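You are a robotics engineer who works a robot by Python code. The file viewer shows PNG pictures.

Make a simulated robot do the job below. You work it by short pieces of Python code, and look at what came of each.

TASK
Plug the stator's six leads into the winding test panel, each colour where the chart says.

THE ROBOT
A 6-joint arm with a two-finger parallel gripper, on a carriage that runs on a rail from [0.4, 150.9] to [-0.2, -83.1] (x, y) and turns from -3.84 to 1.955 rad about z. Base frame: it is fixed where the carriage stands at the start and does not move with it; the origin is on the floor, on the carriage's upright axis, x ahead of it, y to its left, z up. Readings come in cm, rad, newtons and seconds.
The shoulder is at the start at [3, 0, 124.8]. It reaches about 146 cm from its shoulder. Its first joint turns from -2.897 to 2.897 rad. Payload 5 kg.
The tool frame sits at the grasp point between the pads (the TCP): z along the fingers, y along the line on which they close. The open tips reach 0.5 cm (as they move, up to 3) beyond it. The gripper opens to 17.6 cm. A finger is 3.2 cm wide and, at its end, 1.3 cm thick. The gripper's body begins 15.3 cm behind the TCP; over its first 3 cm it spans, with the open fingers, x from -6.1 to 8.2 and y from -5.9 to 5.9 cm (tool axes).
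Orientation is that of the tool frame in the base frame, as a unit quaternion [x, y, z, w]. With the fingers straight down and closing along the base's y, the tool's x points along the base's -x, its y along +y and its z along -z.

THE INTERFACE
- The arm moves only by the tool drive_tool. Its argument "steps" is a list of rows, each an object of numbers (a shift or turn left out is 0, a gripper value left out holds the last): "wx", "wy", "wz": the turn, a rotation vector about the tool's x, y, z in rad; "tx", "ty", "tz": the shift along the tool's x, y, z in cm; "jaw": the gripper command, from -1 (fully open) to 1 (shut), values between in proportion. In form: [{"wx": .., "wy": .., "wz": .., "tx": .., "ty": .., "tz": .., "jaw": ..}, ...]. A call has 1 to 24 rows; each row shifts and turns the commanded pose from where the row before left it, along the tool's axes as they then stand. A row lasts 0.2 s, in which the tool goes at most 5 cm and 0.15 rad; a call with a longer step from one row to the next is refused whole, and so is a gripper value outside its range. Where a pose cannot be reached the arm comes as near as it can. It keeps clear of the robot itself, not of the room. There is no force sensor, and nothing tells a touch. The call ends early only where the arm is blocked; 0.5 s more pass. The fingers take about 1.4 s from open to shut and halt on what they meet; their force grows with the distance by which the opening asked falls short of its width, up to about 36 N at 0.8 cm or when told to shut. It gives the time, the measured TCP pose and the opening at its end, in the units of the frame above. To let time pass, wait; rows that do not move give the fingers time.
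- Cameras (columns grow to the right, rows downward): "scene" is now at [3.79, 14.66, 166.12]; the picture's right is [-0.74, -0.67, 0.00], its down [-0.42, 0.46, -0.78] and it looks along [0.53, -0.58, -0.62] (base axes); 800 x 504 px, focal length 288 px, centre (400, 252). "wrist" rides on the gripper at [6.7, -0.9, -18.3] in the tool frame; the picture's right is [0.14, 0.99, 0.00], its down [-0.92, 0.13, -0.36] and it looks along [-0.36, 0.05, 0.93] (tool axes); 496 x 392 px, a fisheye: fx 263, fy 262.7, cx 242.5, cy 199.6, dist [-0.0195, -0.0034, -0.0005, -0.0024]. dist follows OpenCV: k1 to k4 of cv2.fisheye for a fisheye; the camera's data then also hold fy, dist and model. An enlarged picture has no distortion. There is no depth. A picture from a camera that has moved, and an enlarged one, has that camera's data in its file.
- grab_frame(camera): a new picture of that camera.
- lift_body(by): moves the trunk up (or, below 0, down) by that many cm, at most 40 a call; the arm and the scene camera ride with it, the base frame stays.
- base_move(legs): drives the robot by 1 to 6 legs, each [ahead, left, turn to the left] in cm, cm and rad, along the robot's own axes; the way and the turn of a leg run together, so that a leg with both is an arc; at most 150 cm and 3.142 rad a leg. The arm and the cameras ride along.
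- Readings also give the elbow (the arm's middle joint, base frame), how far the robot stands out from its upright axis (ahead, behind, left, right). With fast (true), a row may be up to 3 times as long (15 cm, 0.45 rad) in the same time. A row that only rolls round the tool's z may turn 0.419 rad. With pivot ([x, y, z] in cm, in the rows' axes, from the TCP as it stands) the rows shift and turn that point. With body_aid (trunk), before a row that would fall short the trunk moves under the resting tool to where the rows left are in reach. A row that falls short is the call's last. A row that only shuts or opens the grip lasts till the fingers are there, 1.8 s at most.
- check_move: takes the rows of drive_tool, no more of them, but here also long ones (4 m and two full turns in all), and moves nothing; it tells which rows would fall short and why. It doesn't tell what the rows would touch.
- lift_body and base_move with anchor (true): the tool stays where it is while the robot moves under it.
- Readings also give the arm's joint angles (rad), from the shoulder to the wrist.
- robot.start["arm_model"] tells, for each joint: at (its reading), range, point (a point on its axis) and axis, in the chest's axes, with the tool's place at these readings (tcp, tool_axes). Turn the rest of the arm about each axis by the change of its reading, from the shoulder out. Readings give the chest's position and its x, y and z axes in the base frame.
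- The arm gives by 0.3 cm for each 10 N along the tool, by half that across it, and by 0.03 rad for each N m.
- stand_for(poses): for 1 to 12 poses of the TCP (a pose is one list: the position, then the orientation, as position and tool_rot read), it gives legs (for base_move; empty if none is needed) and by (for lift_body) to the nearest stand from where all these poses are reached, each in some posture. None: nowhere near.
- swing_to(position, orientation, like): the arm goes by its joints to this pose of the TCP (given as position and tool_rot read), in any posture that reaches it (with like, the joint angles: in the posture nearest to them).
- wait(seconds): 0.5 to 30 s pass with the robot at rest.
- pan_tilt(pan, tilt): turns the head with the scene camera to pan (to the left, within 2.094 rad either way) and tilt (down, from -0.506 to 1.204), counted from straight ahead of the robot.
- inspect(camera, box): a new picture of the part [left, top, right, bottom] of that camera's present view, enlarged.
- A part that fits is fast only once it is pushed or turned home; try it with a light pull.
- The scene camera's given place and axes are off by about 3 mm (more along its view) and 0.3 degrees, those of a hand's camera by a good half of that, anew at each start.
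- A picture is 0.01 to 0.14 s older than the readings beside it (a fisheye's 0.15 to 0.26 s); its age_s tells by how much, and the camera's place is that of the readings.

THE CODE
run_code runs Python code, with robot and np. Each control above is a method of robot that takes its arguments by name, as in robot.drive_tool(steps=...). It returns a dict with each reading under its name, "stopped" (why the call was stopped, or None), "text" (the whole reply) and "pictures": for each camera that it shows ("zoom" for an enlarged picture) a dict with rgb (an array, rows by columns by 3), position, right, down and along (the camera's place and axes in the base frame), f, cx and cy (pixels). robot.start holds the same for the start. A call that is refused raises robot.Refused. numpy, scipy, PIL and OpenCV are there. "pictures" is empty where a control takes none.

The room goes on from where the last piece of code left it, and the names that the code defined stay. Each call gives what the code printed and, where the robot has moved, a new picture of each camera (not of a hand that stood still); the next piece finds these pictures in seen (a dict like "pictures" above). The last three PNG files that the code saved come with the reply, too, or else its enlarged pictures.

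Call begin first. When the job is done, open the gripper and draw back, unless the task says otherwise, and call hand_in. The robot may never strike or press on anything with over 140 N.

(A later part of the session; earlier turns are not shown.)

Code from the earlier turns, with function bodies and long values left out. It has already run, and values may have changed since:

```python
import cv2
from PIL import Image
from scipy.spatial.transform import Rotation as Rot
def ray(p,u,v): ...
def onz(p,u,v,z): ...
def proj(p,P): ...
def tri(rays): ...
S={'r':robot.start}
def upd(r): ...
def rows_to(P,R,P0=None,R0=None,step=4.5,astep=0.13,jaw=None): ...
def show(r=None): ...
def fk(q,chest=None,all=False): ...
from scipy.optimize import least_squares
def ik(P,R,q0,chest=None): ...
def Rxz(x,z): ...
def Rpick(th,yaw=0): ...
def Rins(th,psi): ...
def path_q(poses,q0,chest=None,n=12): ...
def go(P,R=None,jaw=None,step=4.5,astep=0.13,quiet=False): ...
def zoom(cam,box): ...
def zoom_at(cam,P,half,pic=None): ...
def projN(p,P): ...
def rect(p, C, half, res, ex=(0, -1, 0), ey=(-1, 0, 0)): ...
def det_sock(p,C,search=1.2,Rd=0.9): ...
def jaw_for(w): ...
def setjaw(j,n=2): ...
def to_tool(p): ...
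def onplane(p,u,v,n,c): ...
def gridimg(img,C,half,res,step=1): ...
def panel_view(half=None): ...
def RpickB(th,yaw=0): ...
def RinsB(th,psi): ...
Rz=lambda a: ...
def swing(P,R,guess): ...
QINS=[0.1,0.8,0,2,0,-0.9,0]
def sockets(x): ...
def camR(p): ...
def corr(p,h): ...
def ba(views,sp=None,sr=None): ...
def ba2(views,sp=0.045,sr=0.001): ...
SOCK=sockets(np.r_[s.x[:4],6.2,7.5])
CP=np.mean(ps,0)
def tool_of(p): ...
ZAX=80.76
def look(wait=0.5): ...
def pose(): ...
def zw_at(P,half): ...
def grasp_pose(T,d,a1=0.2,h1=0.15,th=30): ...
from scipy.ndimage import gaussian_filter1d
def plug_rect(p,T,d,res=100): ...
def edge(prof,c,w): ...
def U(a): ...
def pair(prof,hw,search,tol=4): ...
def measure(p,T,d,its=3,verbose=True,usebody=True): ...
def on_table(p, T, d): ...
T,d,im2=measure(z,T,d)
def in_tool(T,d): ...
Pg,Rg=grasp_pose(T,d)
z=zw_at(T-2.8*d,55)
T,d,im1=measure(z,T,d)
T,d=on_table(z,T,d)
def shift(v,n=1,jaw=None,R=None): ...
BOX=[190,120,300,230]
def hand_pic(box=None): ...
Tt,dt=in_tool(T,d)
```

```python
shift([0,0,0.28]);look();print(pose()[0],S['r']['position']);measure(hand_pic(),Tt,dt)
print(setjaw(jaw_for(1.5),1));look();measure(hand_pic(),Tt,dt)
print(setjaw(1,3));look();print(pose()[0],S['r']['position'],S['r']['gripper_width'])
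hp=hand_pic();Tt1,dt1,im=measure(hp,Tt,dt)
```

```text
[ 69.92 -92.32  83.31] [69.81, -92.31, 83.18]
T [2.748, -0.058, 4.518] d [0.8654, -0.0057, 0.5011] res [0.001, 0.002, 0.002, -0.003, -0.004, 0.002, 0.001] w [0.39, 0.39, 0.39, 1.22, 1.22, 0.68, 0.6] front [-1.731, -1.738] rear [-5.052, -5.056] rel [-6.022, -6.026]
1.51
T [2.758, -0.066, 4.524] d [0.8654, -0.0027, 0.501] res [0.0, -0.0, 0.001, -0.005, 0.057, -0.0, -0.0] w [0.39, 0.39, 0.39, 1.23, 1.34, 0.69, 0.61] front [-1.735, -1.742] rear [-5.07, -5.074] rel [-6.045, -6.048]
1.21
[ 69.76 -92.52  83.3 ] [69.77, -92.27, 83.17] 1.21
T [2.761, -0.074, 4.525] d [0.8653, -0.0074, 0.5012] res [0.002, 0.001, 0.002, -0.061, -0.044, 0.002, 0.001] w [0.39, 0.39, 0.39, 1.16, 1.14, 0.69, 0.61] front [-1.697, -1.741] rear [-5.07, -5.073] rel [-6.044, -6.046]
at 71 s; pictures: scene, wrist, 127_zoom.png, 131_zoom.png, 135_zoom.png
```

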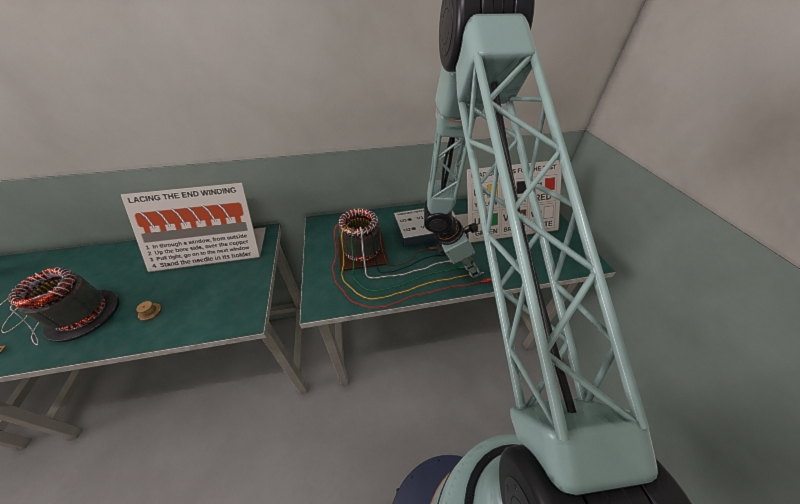

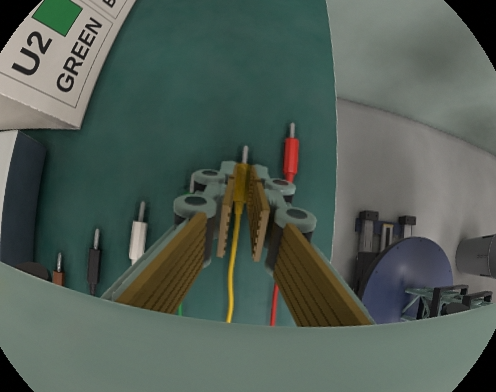

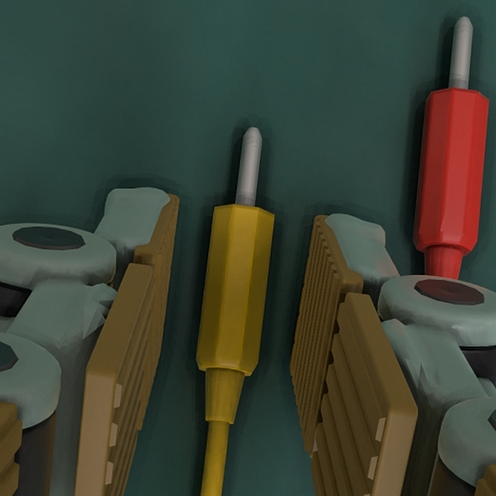

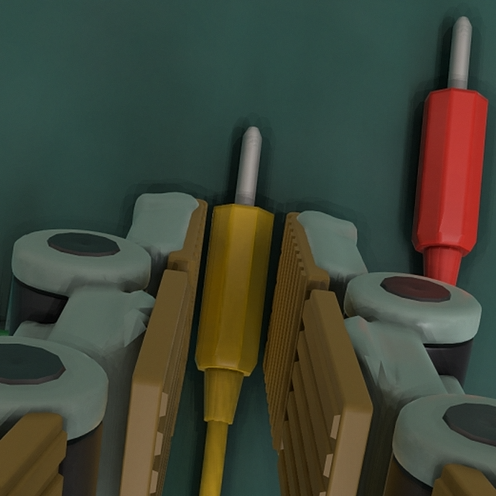

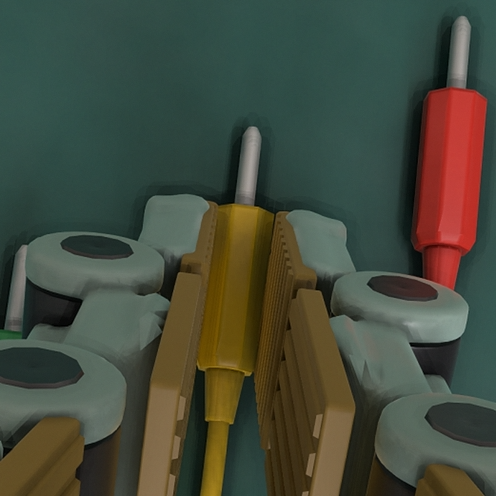

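```python
L0=6.025
def inhand(Tt,dt,hp=None):
    hp=hp or hand_pic();T1,d1,im=measure(hp,Tt,dt,usebody=False)
    k=L0/-S['m']['rel'];S['im']=im
    return CP+(T1-CP)*k,d1
HY=inhand(Tt1,dt1,hp);print(HY)
P,R=pose();go(P+[0,0,5],R,step=1.5);look();print(S['r']['gripper_width'],inhand(Tt1,dt1))
go([71,-78,112],R,step=3);look();print(S['r']['gripper_width'],inhand(Tt1,dt1))
zs1=zoom('scene',[320,130,520,320])
```

```text
T [2.761, -0.075, 4.525] d [0.8653, -0.0076, 0.5012] res [0.0, -0.001, 0.0, 0.001, -0.001] w [0.39, 0.39, 0.39, 0.69, 0.61] front [-1.695, -1.741] rear [-5.07, -5.073] rel [-6.044, -6.046]
(array([ 2.77, -0.08,  4.45]), array([ 0.87, -0.01,  0.5 ]))
pos [69.86, -92.37, 88.11] rot [-0.68, 0.685, -0.184, -0.184] w 1.21 j [0.075, 0.892, 0.0, 2.046, -1.292, 0.548, -0.4] t 72.1
T [2.761, -0.073, 4.526] d [0.8653, -0.0077, 0.5012] res [-0.001, -0.001, 0.001, -0.001, 0.001] w [0.39, 0.39, 0.39, 0.68, 0.6] front [-1.698, -1.749] rear [-5.069, -5.073] rel [-6.043, -6.044]
1.21 (array([ 2.77, -0.08,  4.46]), array([ 0.87, -0.01,  0.5 ]))
pos [70.95, -77.99, 111.89] rot [-0.68, 0.685, -0.185, -0.185] w 1.21 j [-0.138, 0.569, 0.0, 1.974, -0.738, 0.833, -0.853] t 75.0
T [2.766, -0.07, 4.529] d [0.8653, -0.0072, 0.5012] res [-0.0, 0.0, 0.0, -0.001, 0.001] w [0.39, 0.39, 0.4, 0.68, 0.6] front [-1.718, -1.752] rear [-5.071, -5.075] rel [-6.043, -6.046]
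1.21 (array([ 2.78, -0.07,  4.45]), array([ 0.87, -0.01,  0.5 ]))
at 76 s; pictures: scene, wrist, 140_zoom.png, 144_zoom.png, 145_zoom.png
```

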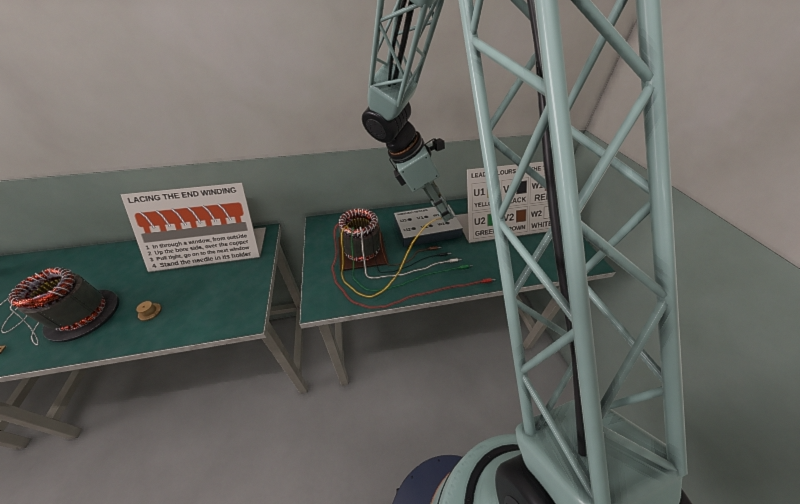

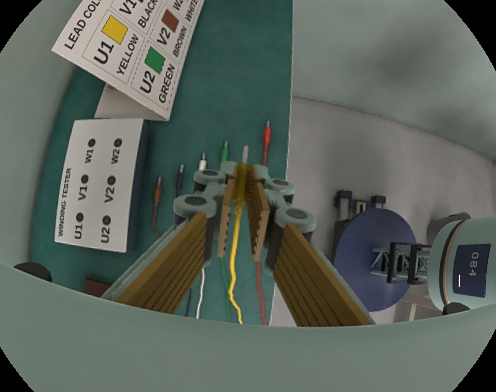

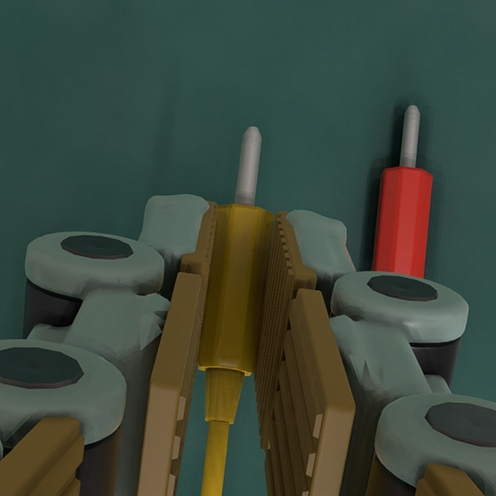

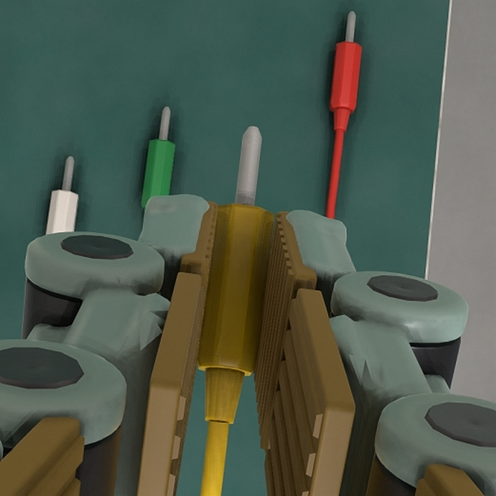

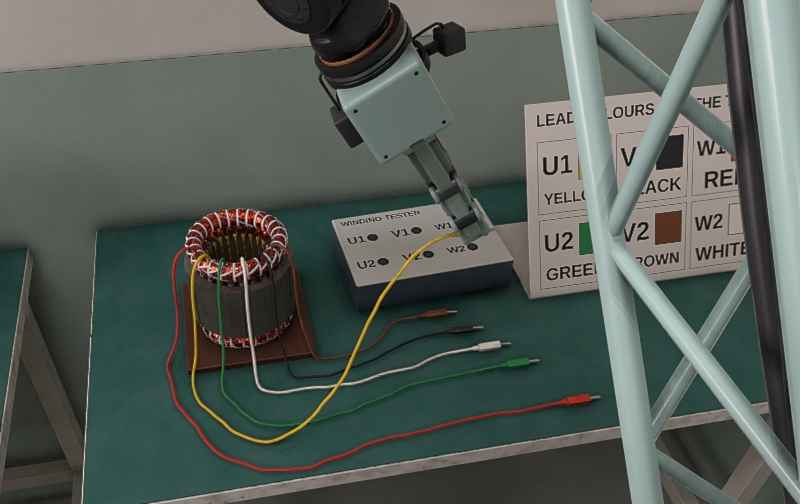

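```python
def check_swing(P,R,guess,n=7):
    q0=np.array(S['r']['joint angles']);q1,e=ik(P,R,guess)
    for s in np.linspace(0,1,n):
        p,r=fk(q0+(q1-q0)*s);print(p,r.apply([-.866,0,-.5]))
check_swing([84,-73,110],RinsB(30,8),QINS)
```

```text
[ 70.97 -77.89 111.98] [ 0.01  1.   -0.  ]
[ 72.65 -74.47 106.21] [0.13 0.96 0.23]
[ 74.82 -71.26 102.84] [0.23 0.85 0.47]
[ 77.45 -69.05 101.81] [0.28 0.68 0.68]
[ 80.22 -68.47 102.9 ] [0.26 0.45 0.85]
[ 82.61 -69.8  105.75] [0.16 0.21 0.96]
[ 84. -73. 110.] [-0. -0.  1.]
at 76 s; pictures: none, as the robot has not moved
```

```python
def swing2(P,R,guess,fr=(0.3,0.68)):
    q0=np.array(S['r']['joint angles']);P0=pose()[0];q1,e=ik(P,R,guess);assert e<1e-6
    for s in fr:
        q=q0+(q1-q0)*s
        if abs(q[5])<0.2: q[5]=0.2*np.sign(q[5])
        Pm=P0+(np.array(P)-P0)*s
        def f(x):
            q[[0,1,3]]=x;return fk(q)[0]-Pm
        f(least_squares(f,q[[0,1,3]].copy()).x)
        swing(*fk(q),q)
    swing(P,R,q1)
swing2([84,-74,110],RinsB(30,8),QINS)
look();print(S['r']['gripper_width'],inhand(Tt1,dt1))
zs1=zoom('scene',[320,130,520,320])
```

```text
pos [74.96, -76.76, 111.38] rot [-0.529, 0.831, -0.153, 0.078] w 1.21 j [0.007, 0.478, 0.0, 2.11, -0.606, 0.302, -0.583] t 77.3
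pos [79.84, -75.37, 110.57] rot [-0.274, 0.898, -0.058, 0.34] w 1.21 j [0.131, 0.522, 0.0, 2.281, -0.452, -0.386, -0.241] t 79.4
pos [84.01, -73.96, 109.93] rot [-0.061, 0.864, 0.035, 0.498] w 1.21 j [0.138, 0.667, 0.0, 2.37, -0.297, -0.946, 0.035] t 81.3
T [2.774, -0.045, 4.532] d [0.8655, -0.0016, 0.501] res [-0.002, -0.002, 0.048, 0.001, -0.001] w [0.39, 0.39, 0.29, 0.69, 0.6] front [-1.733, -1.75] rear [-5.004, -5.009] rel [-6.055, -6.051]
1.21 (array([ 2.79, -0.05,  4.43]), array([ 0.87, -0.  ,  0.5 ]))
at 82 s; pictures: scene, wrist, 152_zoom.png, 153_zoom.png
```

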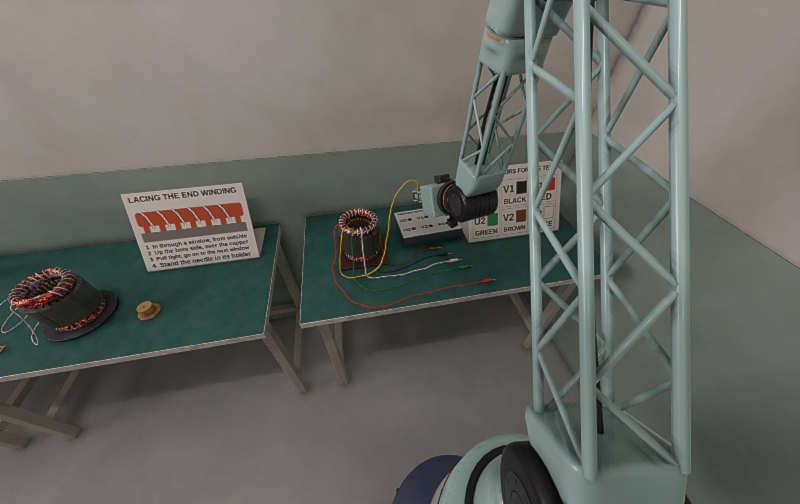

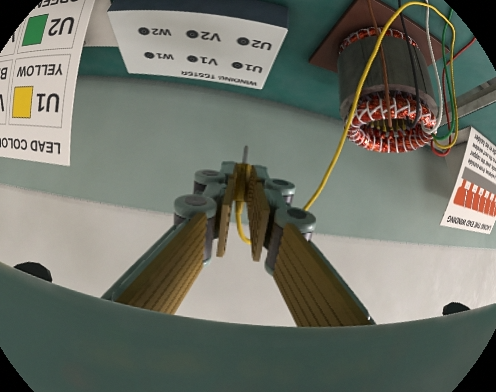

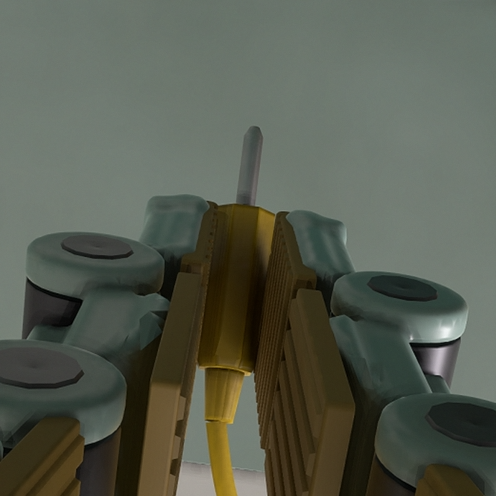

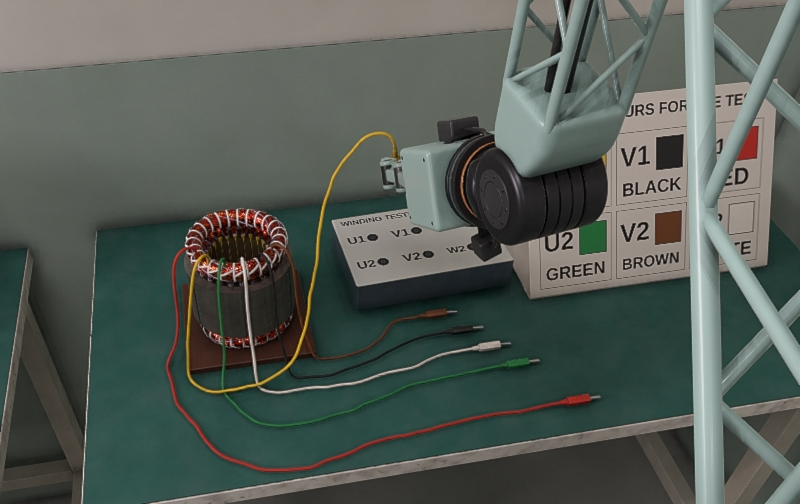

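```python
def pnp(keys=None,verbose=True,half=42):
    w=S['w'];obs=[];S['zk']={}
    for k in keys or SOCK:
        u,v=proj(w,SOCK[k])
        if not(25<u<471 and 15<v<300): continue
        z=zw_at(SOCK[k],half);S['zk'][k]=z
        d=det_sock(z,SOCK[k],search=0.9)
        if d and d['n']>=50 and abs(d['r']-0.907)<0.035 and d['e']<0.015: obs.append((k,z,d))
        elif verbose: print('skip',k,d and (d['n'],round(d['r'],3),round(d['e'],3)))
    def f(h):
        return np.concatenate([h[:3]/0.1,h[3:]/0.0015]+[(proj(corr(z,h),SOCK[k])-d['uv'])/0.4 for k,z,d in obs])
    s=least_squares(f,np.zeros(6),x_scale=[.1]*3+[.001]*3,loss='soft_l1',f_scale=2)
    S['h']=s.x;S['est']=tool_of(corr(w,s.x))
    if verbose: print('pnp',[o[0] for o in obs],'h',s.x.round(4).tolist(),'res px',(s.fun[6:]*0.4).round(1).tolist())
    return S['est']
def tip_now(H):
    P,R=S['est'];return P+R.apply(H[0]),R.apply(H[1])
def ins_pose(H,target,psi):
    R=RinsB(30,psi);d=R.apply(H[1]);ax=np.cross(d,[0,0,-1]);R=Rot.from_rotvec(ax/max(np.linalg.norm(ax),1e-9)*np.arcsin(np.linalg.norm(ax)))*R
    return np.array(target)-R.apply(H[0]),R
H=(np.array([2.78,-0.05,4.45]),np.array([0.8655,-0.002,0.501]))
go(*ins_pose(H,SOCK['U1']+[0,0,14],8),step=3)
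go(*ins_pose(H,SOCK['U1']+[0,0,4],8),step=2)
look();print(tip_now(H)[0]-SOCK['U1']);pnp();print(tip_now(H)[0]-SOCK['U1'],tip_now(H)[1].round(3).tolist())
print(inhand(Tt1,dt1))
zs1=zoom('scene',[320,150,520,310])
```

```text
pos [97.84, -74.58, 104.62] rot [-0.057, 0.865, 0.037, 0.498] w 1.21 j [0.12, 0.822, 0.0, 2.065, -0.321, -0.801, 0.099] t 83.4
pos [97.67, -74.96, 94.59] rot [-0.063, 0.863, 0.035, 0.5] w 1.21 j [0.126, 0.977, 0.0, 2.039, -0.29, -0.929, 0.038] t 84.9
[-0.13 -0.06  4.11]
pnp ['U1', 'V1', 'W1', 'U2', 'V2', 'W2'] h [-0.0705, -0.0265, 0.0663, -0.0001, -0.0001, -0.0004] res px [-0.0, -0.0, 0.0, 0.1, 0.0, -0.0, -0.0, -0.1, 0.0, 0.1, 0.0, -0.0]
[-0.05 -0.12  4.09] [0.002, -0.006, -1.0]
T [2.773, -0.003, 4.529] d [0.8656, 0.0062, 0.5007] res [-0.004, -0.002, 0.026, 0.001, -0.002] w [0.32, 0.33, 0.39, 0.69, 0.6] front [-1.739, -1.752] rear [-5.002, -5.004] rel [-6.056, -6.048]
(array([ 2.79, -0.01,  4.43]), array([0.87, 0.01, 0.5 ]))
at 85 s; pictures: scene, wrist, 164_zoom.png, 165_zoom.png, 166_zoom.png
```

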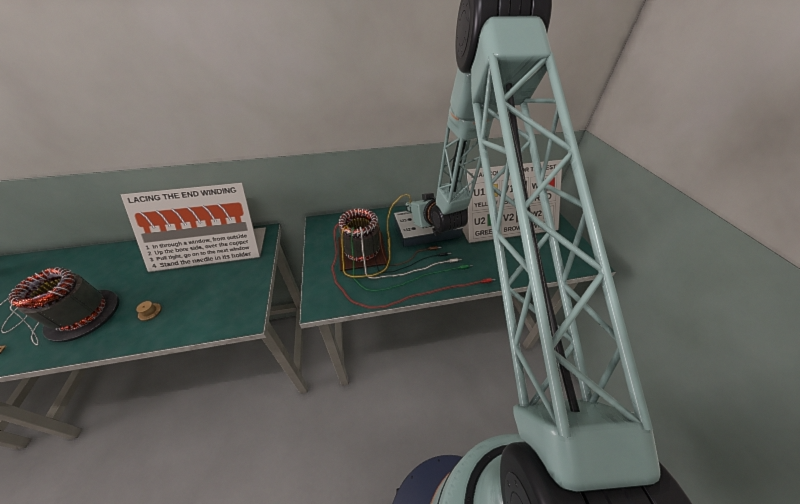

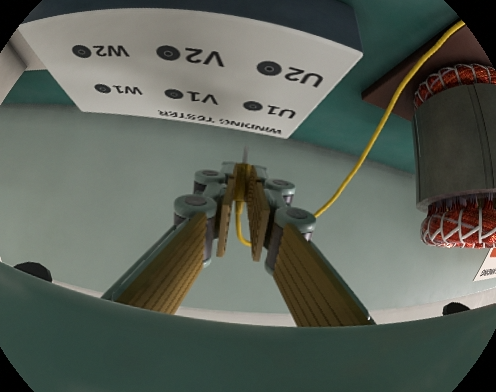

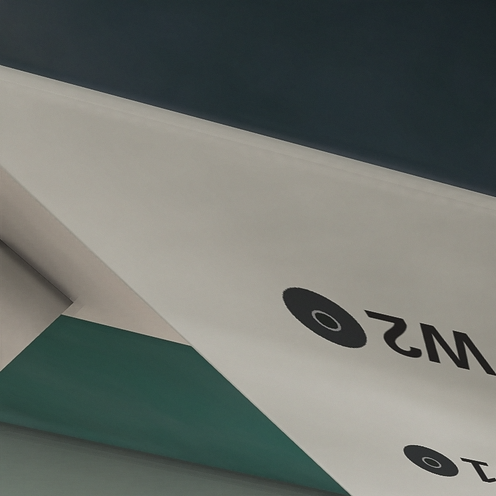

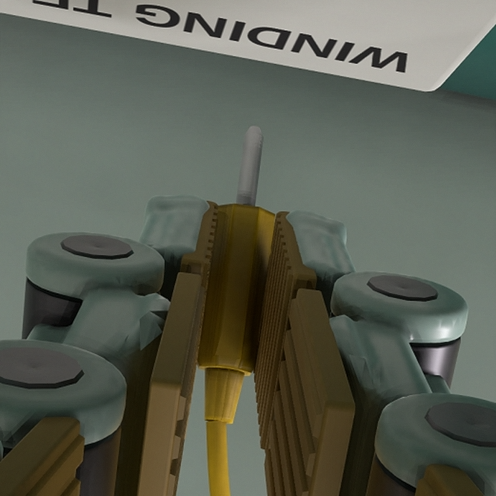

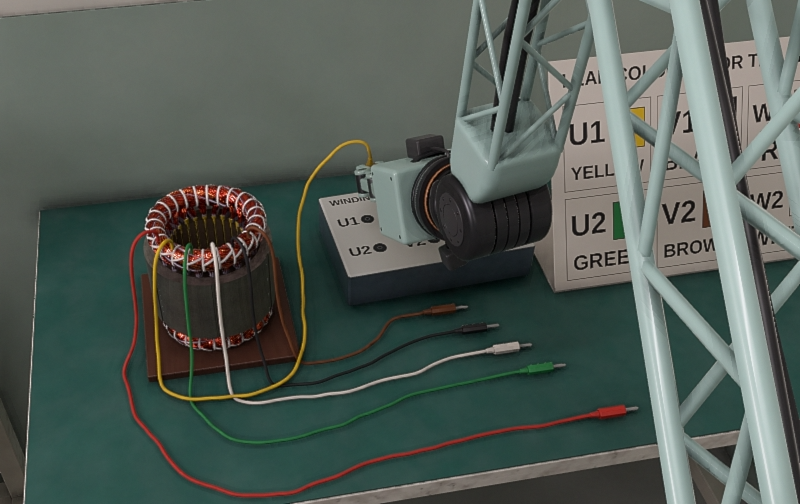

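```python
def status(k,H,meas=True):
    look();pnp(verbose=False)
    t,d=tip_now(H);print('tip-sock',(t-SOCK[k]).round(3).tolist(),'dir',d.round(3).tolist(),'w',S['r']['gripper_width'])
def overlay(k,H,name='a.png',box=[205,110,290,195]):
    hp=hand_pic(box);P,R=S['est'];img=cv2.resize(hp['rgb'],None,fx=2,fy=2,interpolation=cv2.INTER_CUBIC)
    for z in np.arange(0,2.01,0.25):
        u,v=proj(hp,R.inv().apply(SOCK[k]+[0,0,z]-P))*2+0.5;cv2.circle(img,(int(round(u)),int(round(v))),2,(255,0,0),-1)
    u,v=proj(hp,H[0])*2+0.5;cv2.drawMarker(img,(int(round(u)),int(round(v))),(0,255,0),0,12,1)
    Image.fromarray(img).save(name);return hp
go(*ins_pose(H,SOCK['U1']+[0,0,1.0],8),step=1)
status('U1',H);hp=overlay('U1',H);print(inhand(Tt1,dt1,hp))
zs1=zoom_at('scene',SOCK['U1'],25);Image.fromarray(zs1['rgb']).save('b.png')
```

```text
pos [97.77, -74.72, 91.86] rot [-0.06, 0.863, 0.038, 0.5] w 1.21 j [0.126, 1.025, 0.0, 2.021, -0.288, -0.956, 0.037] t 86.7
tip-sock [0.039, 0.021, 1.053] dir [0.003, 0.003, -1.0] w 1.21
T [2.663, 0.113, 4.464] d [0.8528, 0.1843, 0.4886] res [0.019, -0.006, -0.058, 0.013, -0.007] w [0.48, 0.42, 0.34, 0.68, 0.6] front [-1.688, -1.543] rear [-5.3, -5.3] rel [-6.3, -6.3]
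(array([2.83, 0.07, 3.46]), array([0.85, 0.18, 0.49]))
at 87 s; pictures: scene, wrist, a.png, b.png
```

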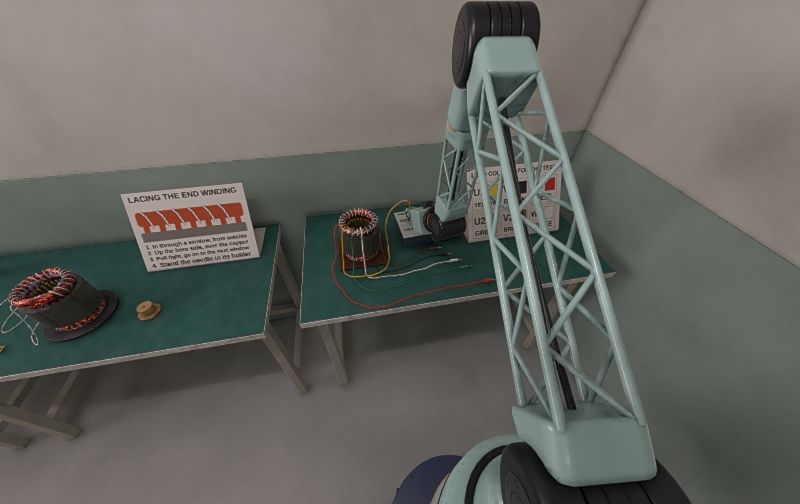

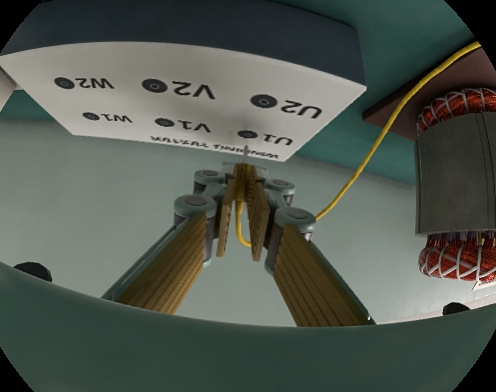

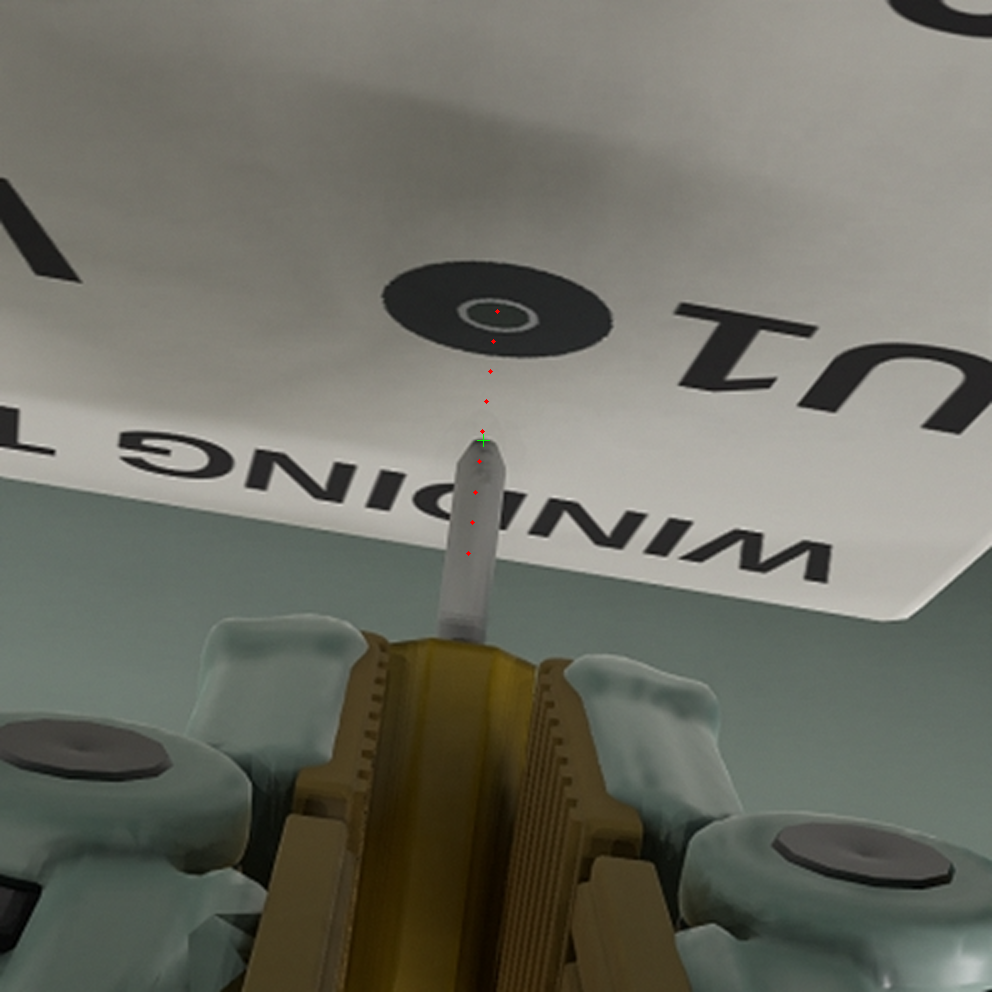

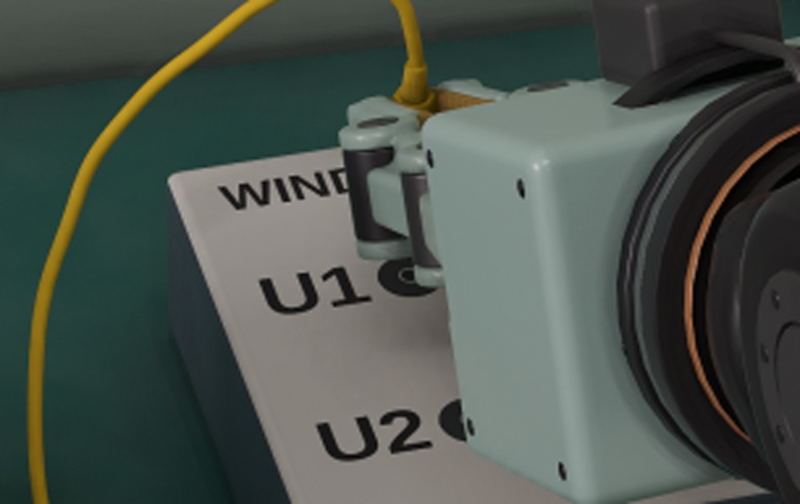

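```python
def step_to(k,H,h,lat=1.0,n=None):
    t,d=tip_now(H);v=SOCK[k]+[0,0,h]-t;v[:2]*=lat
    shift(v,n or max(1,int(np.ceil(abs(v[2])/0.3))));status(k,H)
step_to('U1',H,0.25);overlay('U1',H,'a.png')
```

```text
tip-sock [-0.01, 0.024, 0.217] dir [0.003, 0.002, -1.0] w 1.21
at 89 s; pictures: scene, wrist, a.png
```

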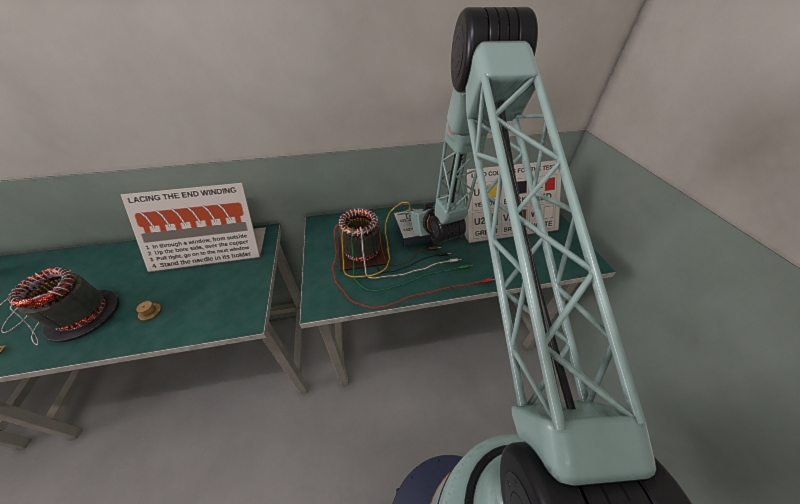

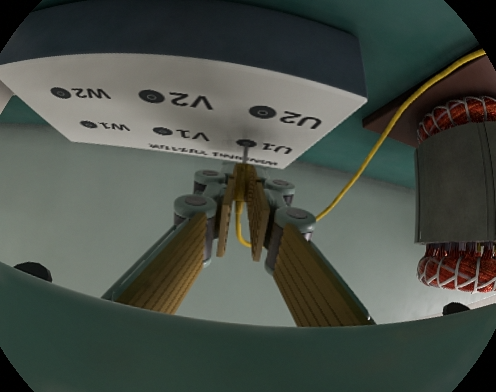

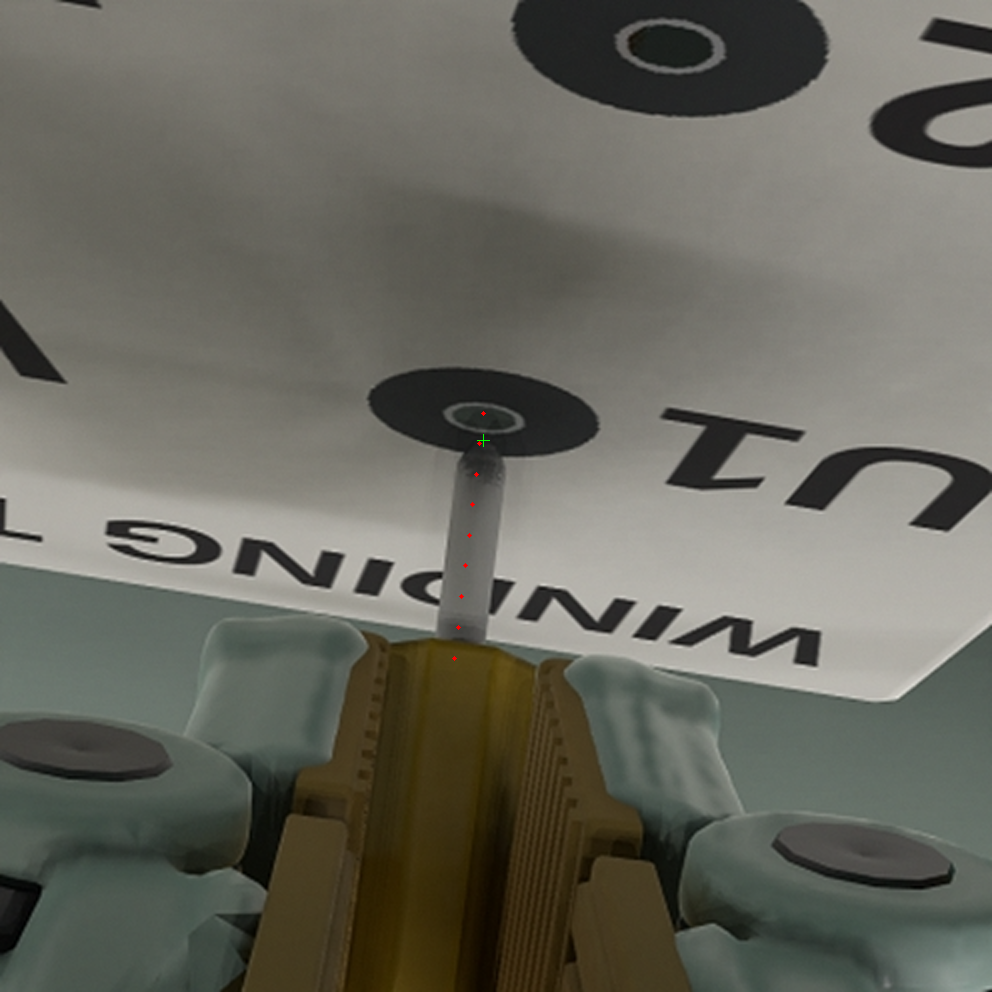

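```python
step_to('U1',H,-0.5);overlay('U1',H,'a.png')
```

```text
tip-sock [-0.055, -0.012, -0.438] dir [0.003, 0.002, -1.0] w 1.21
at 90 s; pictures: scene, wrist, a.png
```

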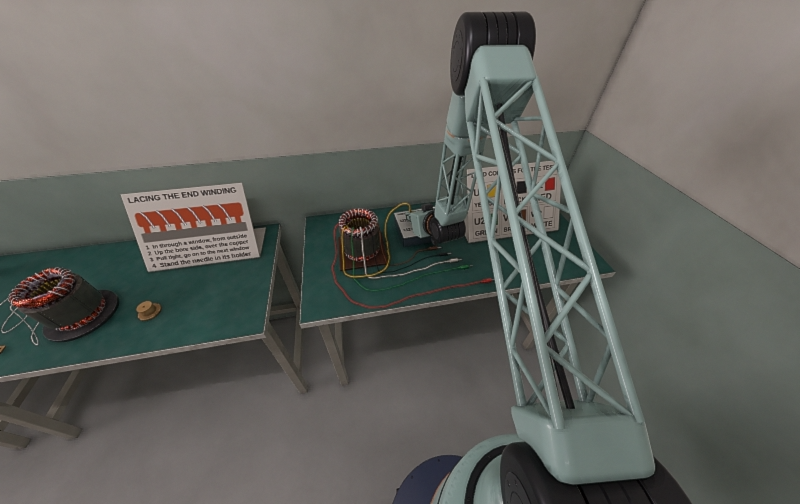

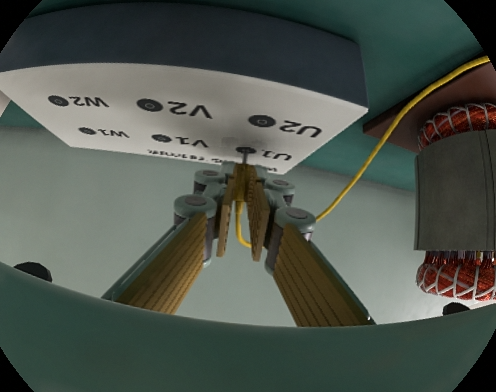

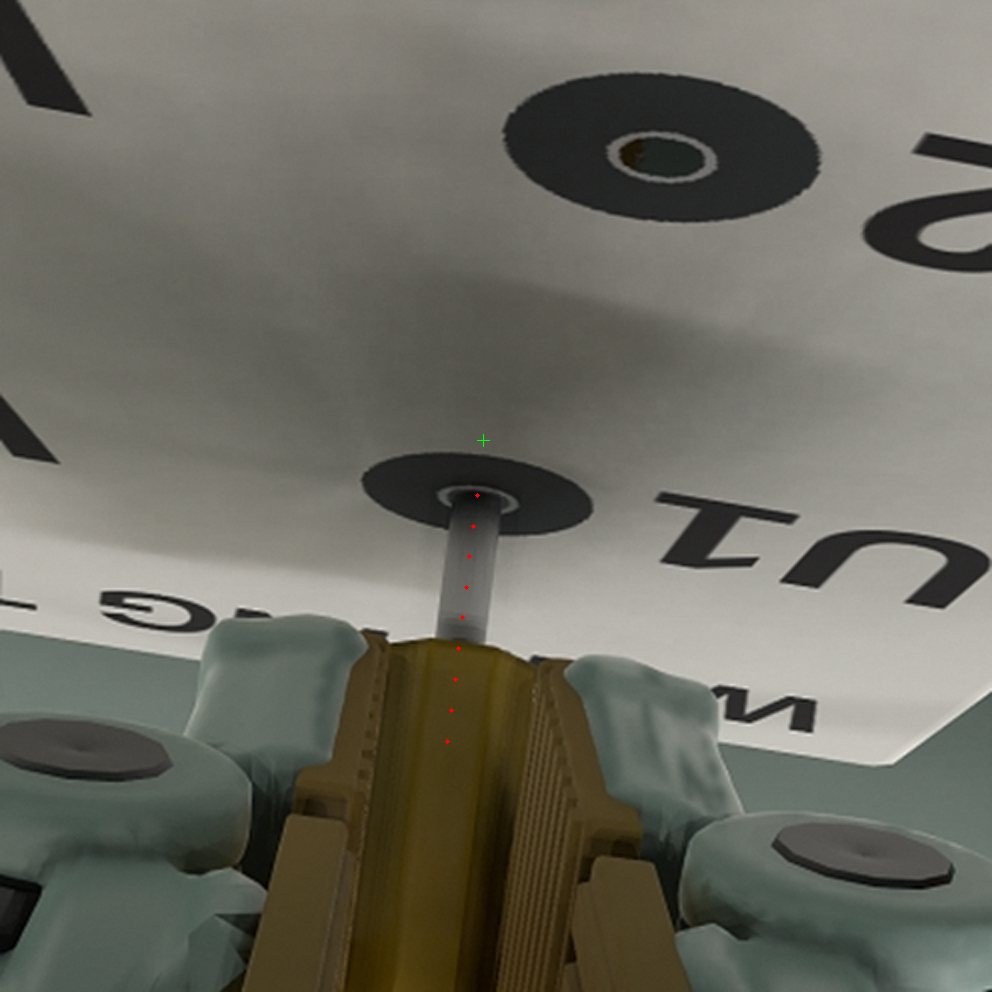

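```python
cmd=-0.5
for dz in (0.4,0.4,0.3,0.3):
    shift([0.01,0,-dz],2);cmd-=dz;print('cmd',round(cmd,2),end=' ');status('U1',H)
overlay('U1',H,'a.png',box=[195,125,295,225]);
```

```text
cmd -0.9 tip-sock [-0.069, -0.01, -0.652] dir [0.007, 0.004, -1.0] w 1.21
cmd -1.3 tip-sock [-0.057, -0.014, -1.142] dir [0.006, 0.003, -1.0] w 1.21
cmd -1.6 tip-sock [-0.068, -0.009, -1.294] dir [0.008, 0.003, -1.0] w 1.21
cmd -1.9 tip-sock [-0.062, -0.01, -1.589] dir [0.008, 0.004, -1.0] w 1.21
at 95 s; pictures: scene, wrist, a.png
```

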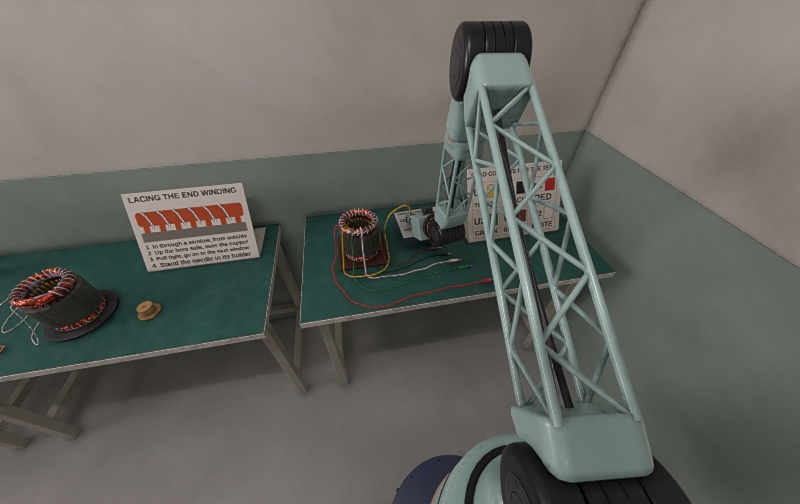

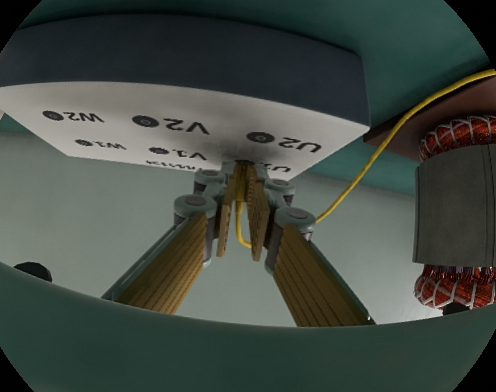

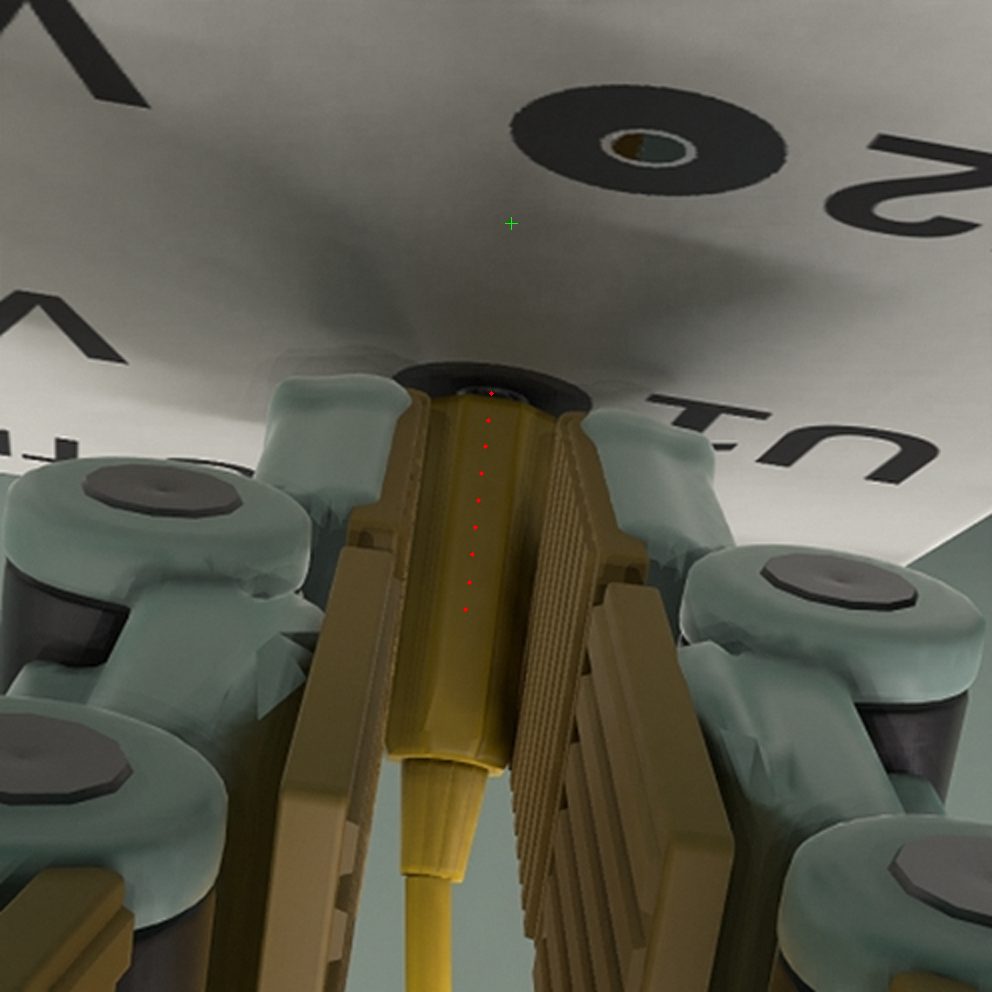

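```python
def slip(Tm,dm,hp=None):
    im,e=plug_rect(hp or hand_pic(),Tm,dm);f=im.astype(float)
    rel=[(edge(f[140+o-1:140+o+2].mean(0),U(-6.05),40)[0]-U(0))/100 for o in(-25,25)]
    rear=[(edge(f[140+o-2:140+o+3].mean(0),U(-5.0),40)[0]-U(0))/100 for o in(-46,0,46)]
    return np.round(rel,3).tolist(),np.round(rear,3).tolist()
Tm,dm=np.array([2.774,-0.045,4.532]),np.array([0.8655,-0.0016,0.501])
print(slip(Tm,dm))
for dz in (0.25,0.2,0.2):
    shift([0.0,0,-dz],2);cmd-=dz;print('cmd',round(cmd,2),end=' ');status('U1',H);print(slip(Tm,dm))
overlay('U1',H,'a.png',box=[195,125,295,225]);
```

```text
([-6.056, -6.055], [-5.002, -4.989, -5.011])
cmd -2.15 tip-sock [-0.064, -0.009, -1.789] dir [0.011, 0.004, -1.0] w 1.21
([-6.057, -6.055], [-5.004, -4.989, -5.011])
cmd -2.35 tip-sock [-0.049, -0.012, -1.801] dir [0.013, 0.004, -1.0] w 1.21
([-6.057, -6.055], [-5.004, -4.99, -5.012])
cmd -2.55 tip-sock [-0.005, -0.015, -1.808] dir [0.019, 0.002, -1.0] w 1.21
([-6.058, -6.06], [-5.008, -4.995, -5.018])
at 98 s; pictures: scene, wrist, a.png
```

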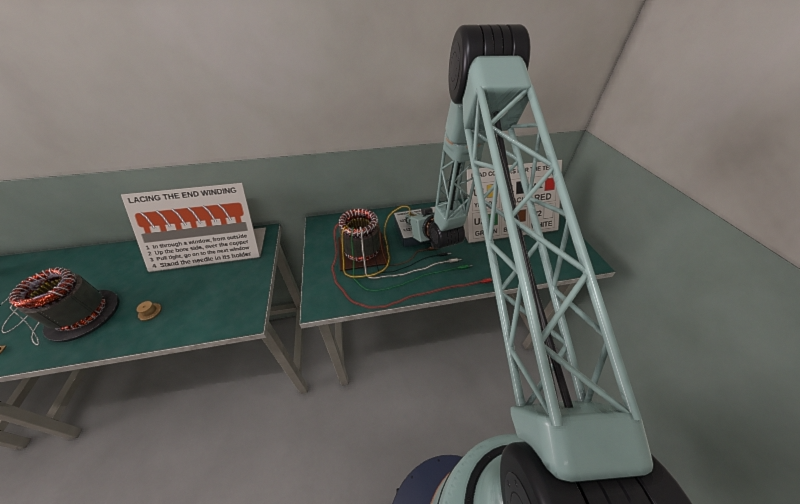

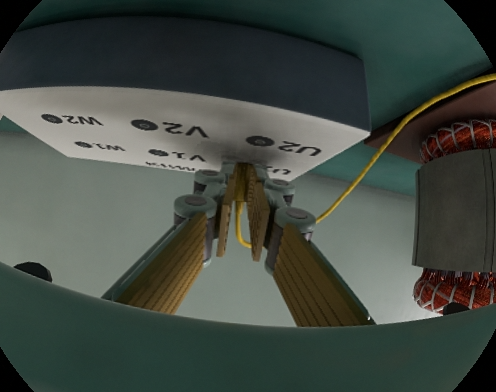

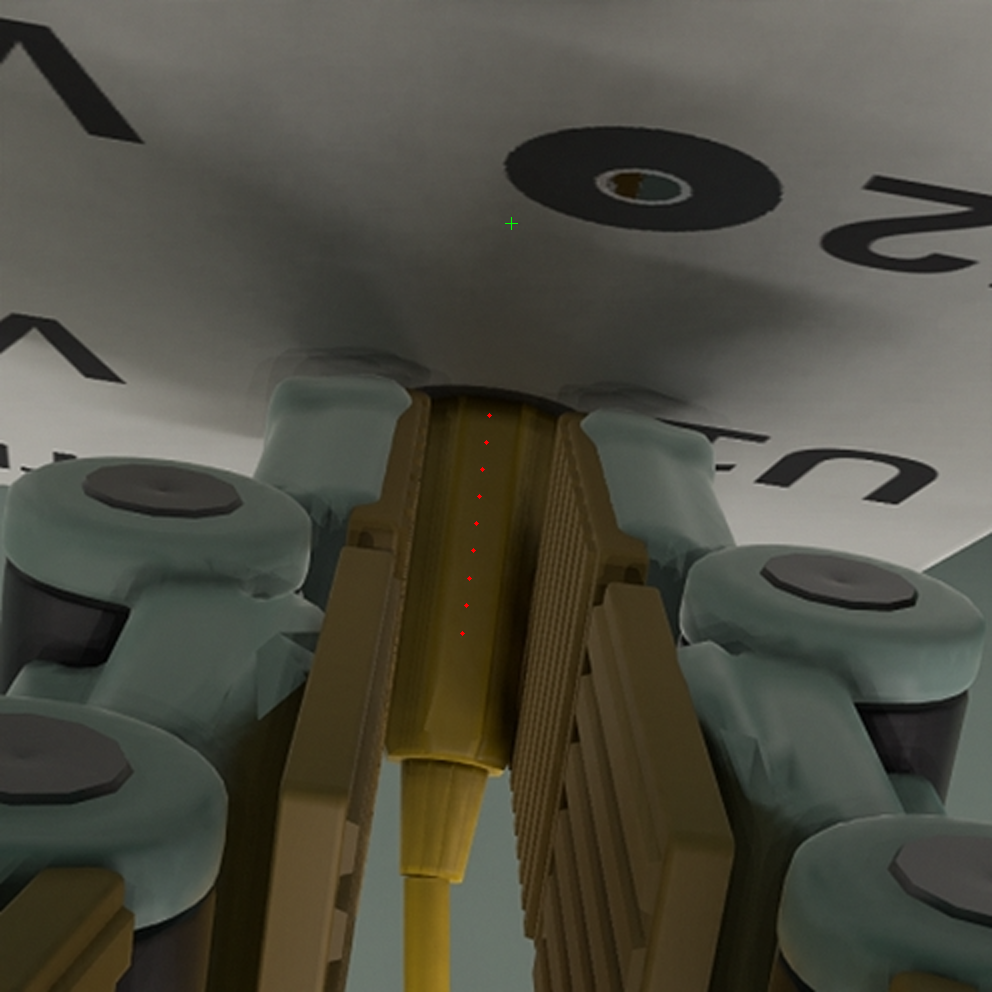

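```python
def to_cmd(c,k):
    global cmd
    shift([0,0,c-cmd],2);cmd=c;print('cmd',round(cmd,2),end=' ');status(k,H)
to_cmd(-1.85,'U1');to_cmd(-1.65,'U1');to_cmd(-2.3,'U1');to_cmd(-1.85,'U1')
def release(w=2.8):
    setjaw(jaw_for(1.6),1);P,R=pose()
    shift([0,0,0.15]);print(setjaw(jaw_for(w),1))
release()
P,R=pose();hdir=R.apply([0,0,1]);hdir[2]=0;hdir/=np.linalg.norm(hdir)
shift(-hdir*4+[0,0,1.5],4);look();pnp()
z=zw_at(SOCK['U1']+[0,0,1.5],45)
zs1=zoom('scene',[320,150,520,310])
```

```text
cmd -1.85 tip-sock [-0.025, -0.014, -1.802] dir [0.004, 0.001, -1.0] w 1.21
cmd -1.65 tip-sock [-0.039, -0.008, -1.785] dir [-0.005, 0.002, -1.0] w 1.21
cmd -2.3 tip-sock [-0.024, -0.009, -1.792] dir [0.009, 0.003, -1.0] w 1.21
cmd -1.85 tip-sock [-0.041, -0.003, -1.778] dir [-0.001, 0.002, -1.0] w 1.21
2.8
pnp ['U1', 'V1', 'W1', 'U2', 'V2', 'W2'] h [-0.0772, 0.0584, -0.0496, 0.0011, -0.0009, -0.0004] res px [0.0, -0.1, -0.3, -0.2, -0.0, 0.0, 0.2, 0.2, -0.1, -0.1, 0.2, 0.3]
at 106 s; pictures: scene, wrist, 321_zoom.png, 322_zoom.png, 323_zoom.png
```

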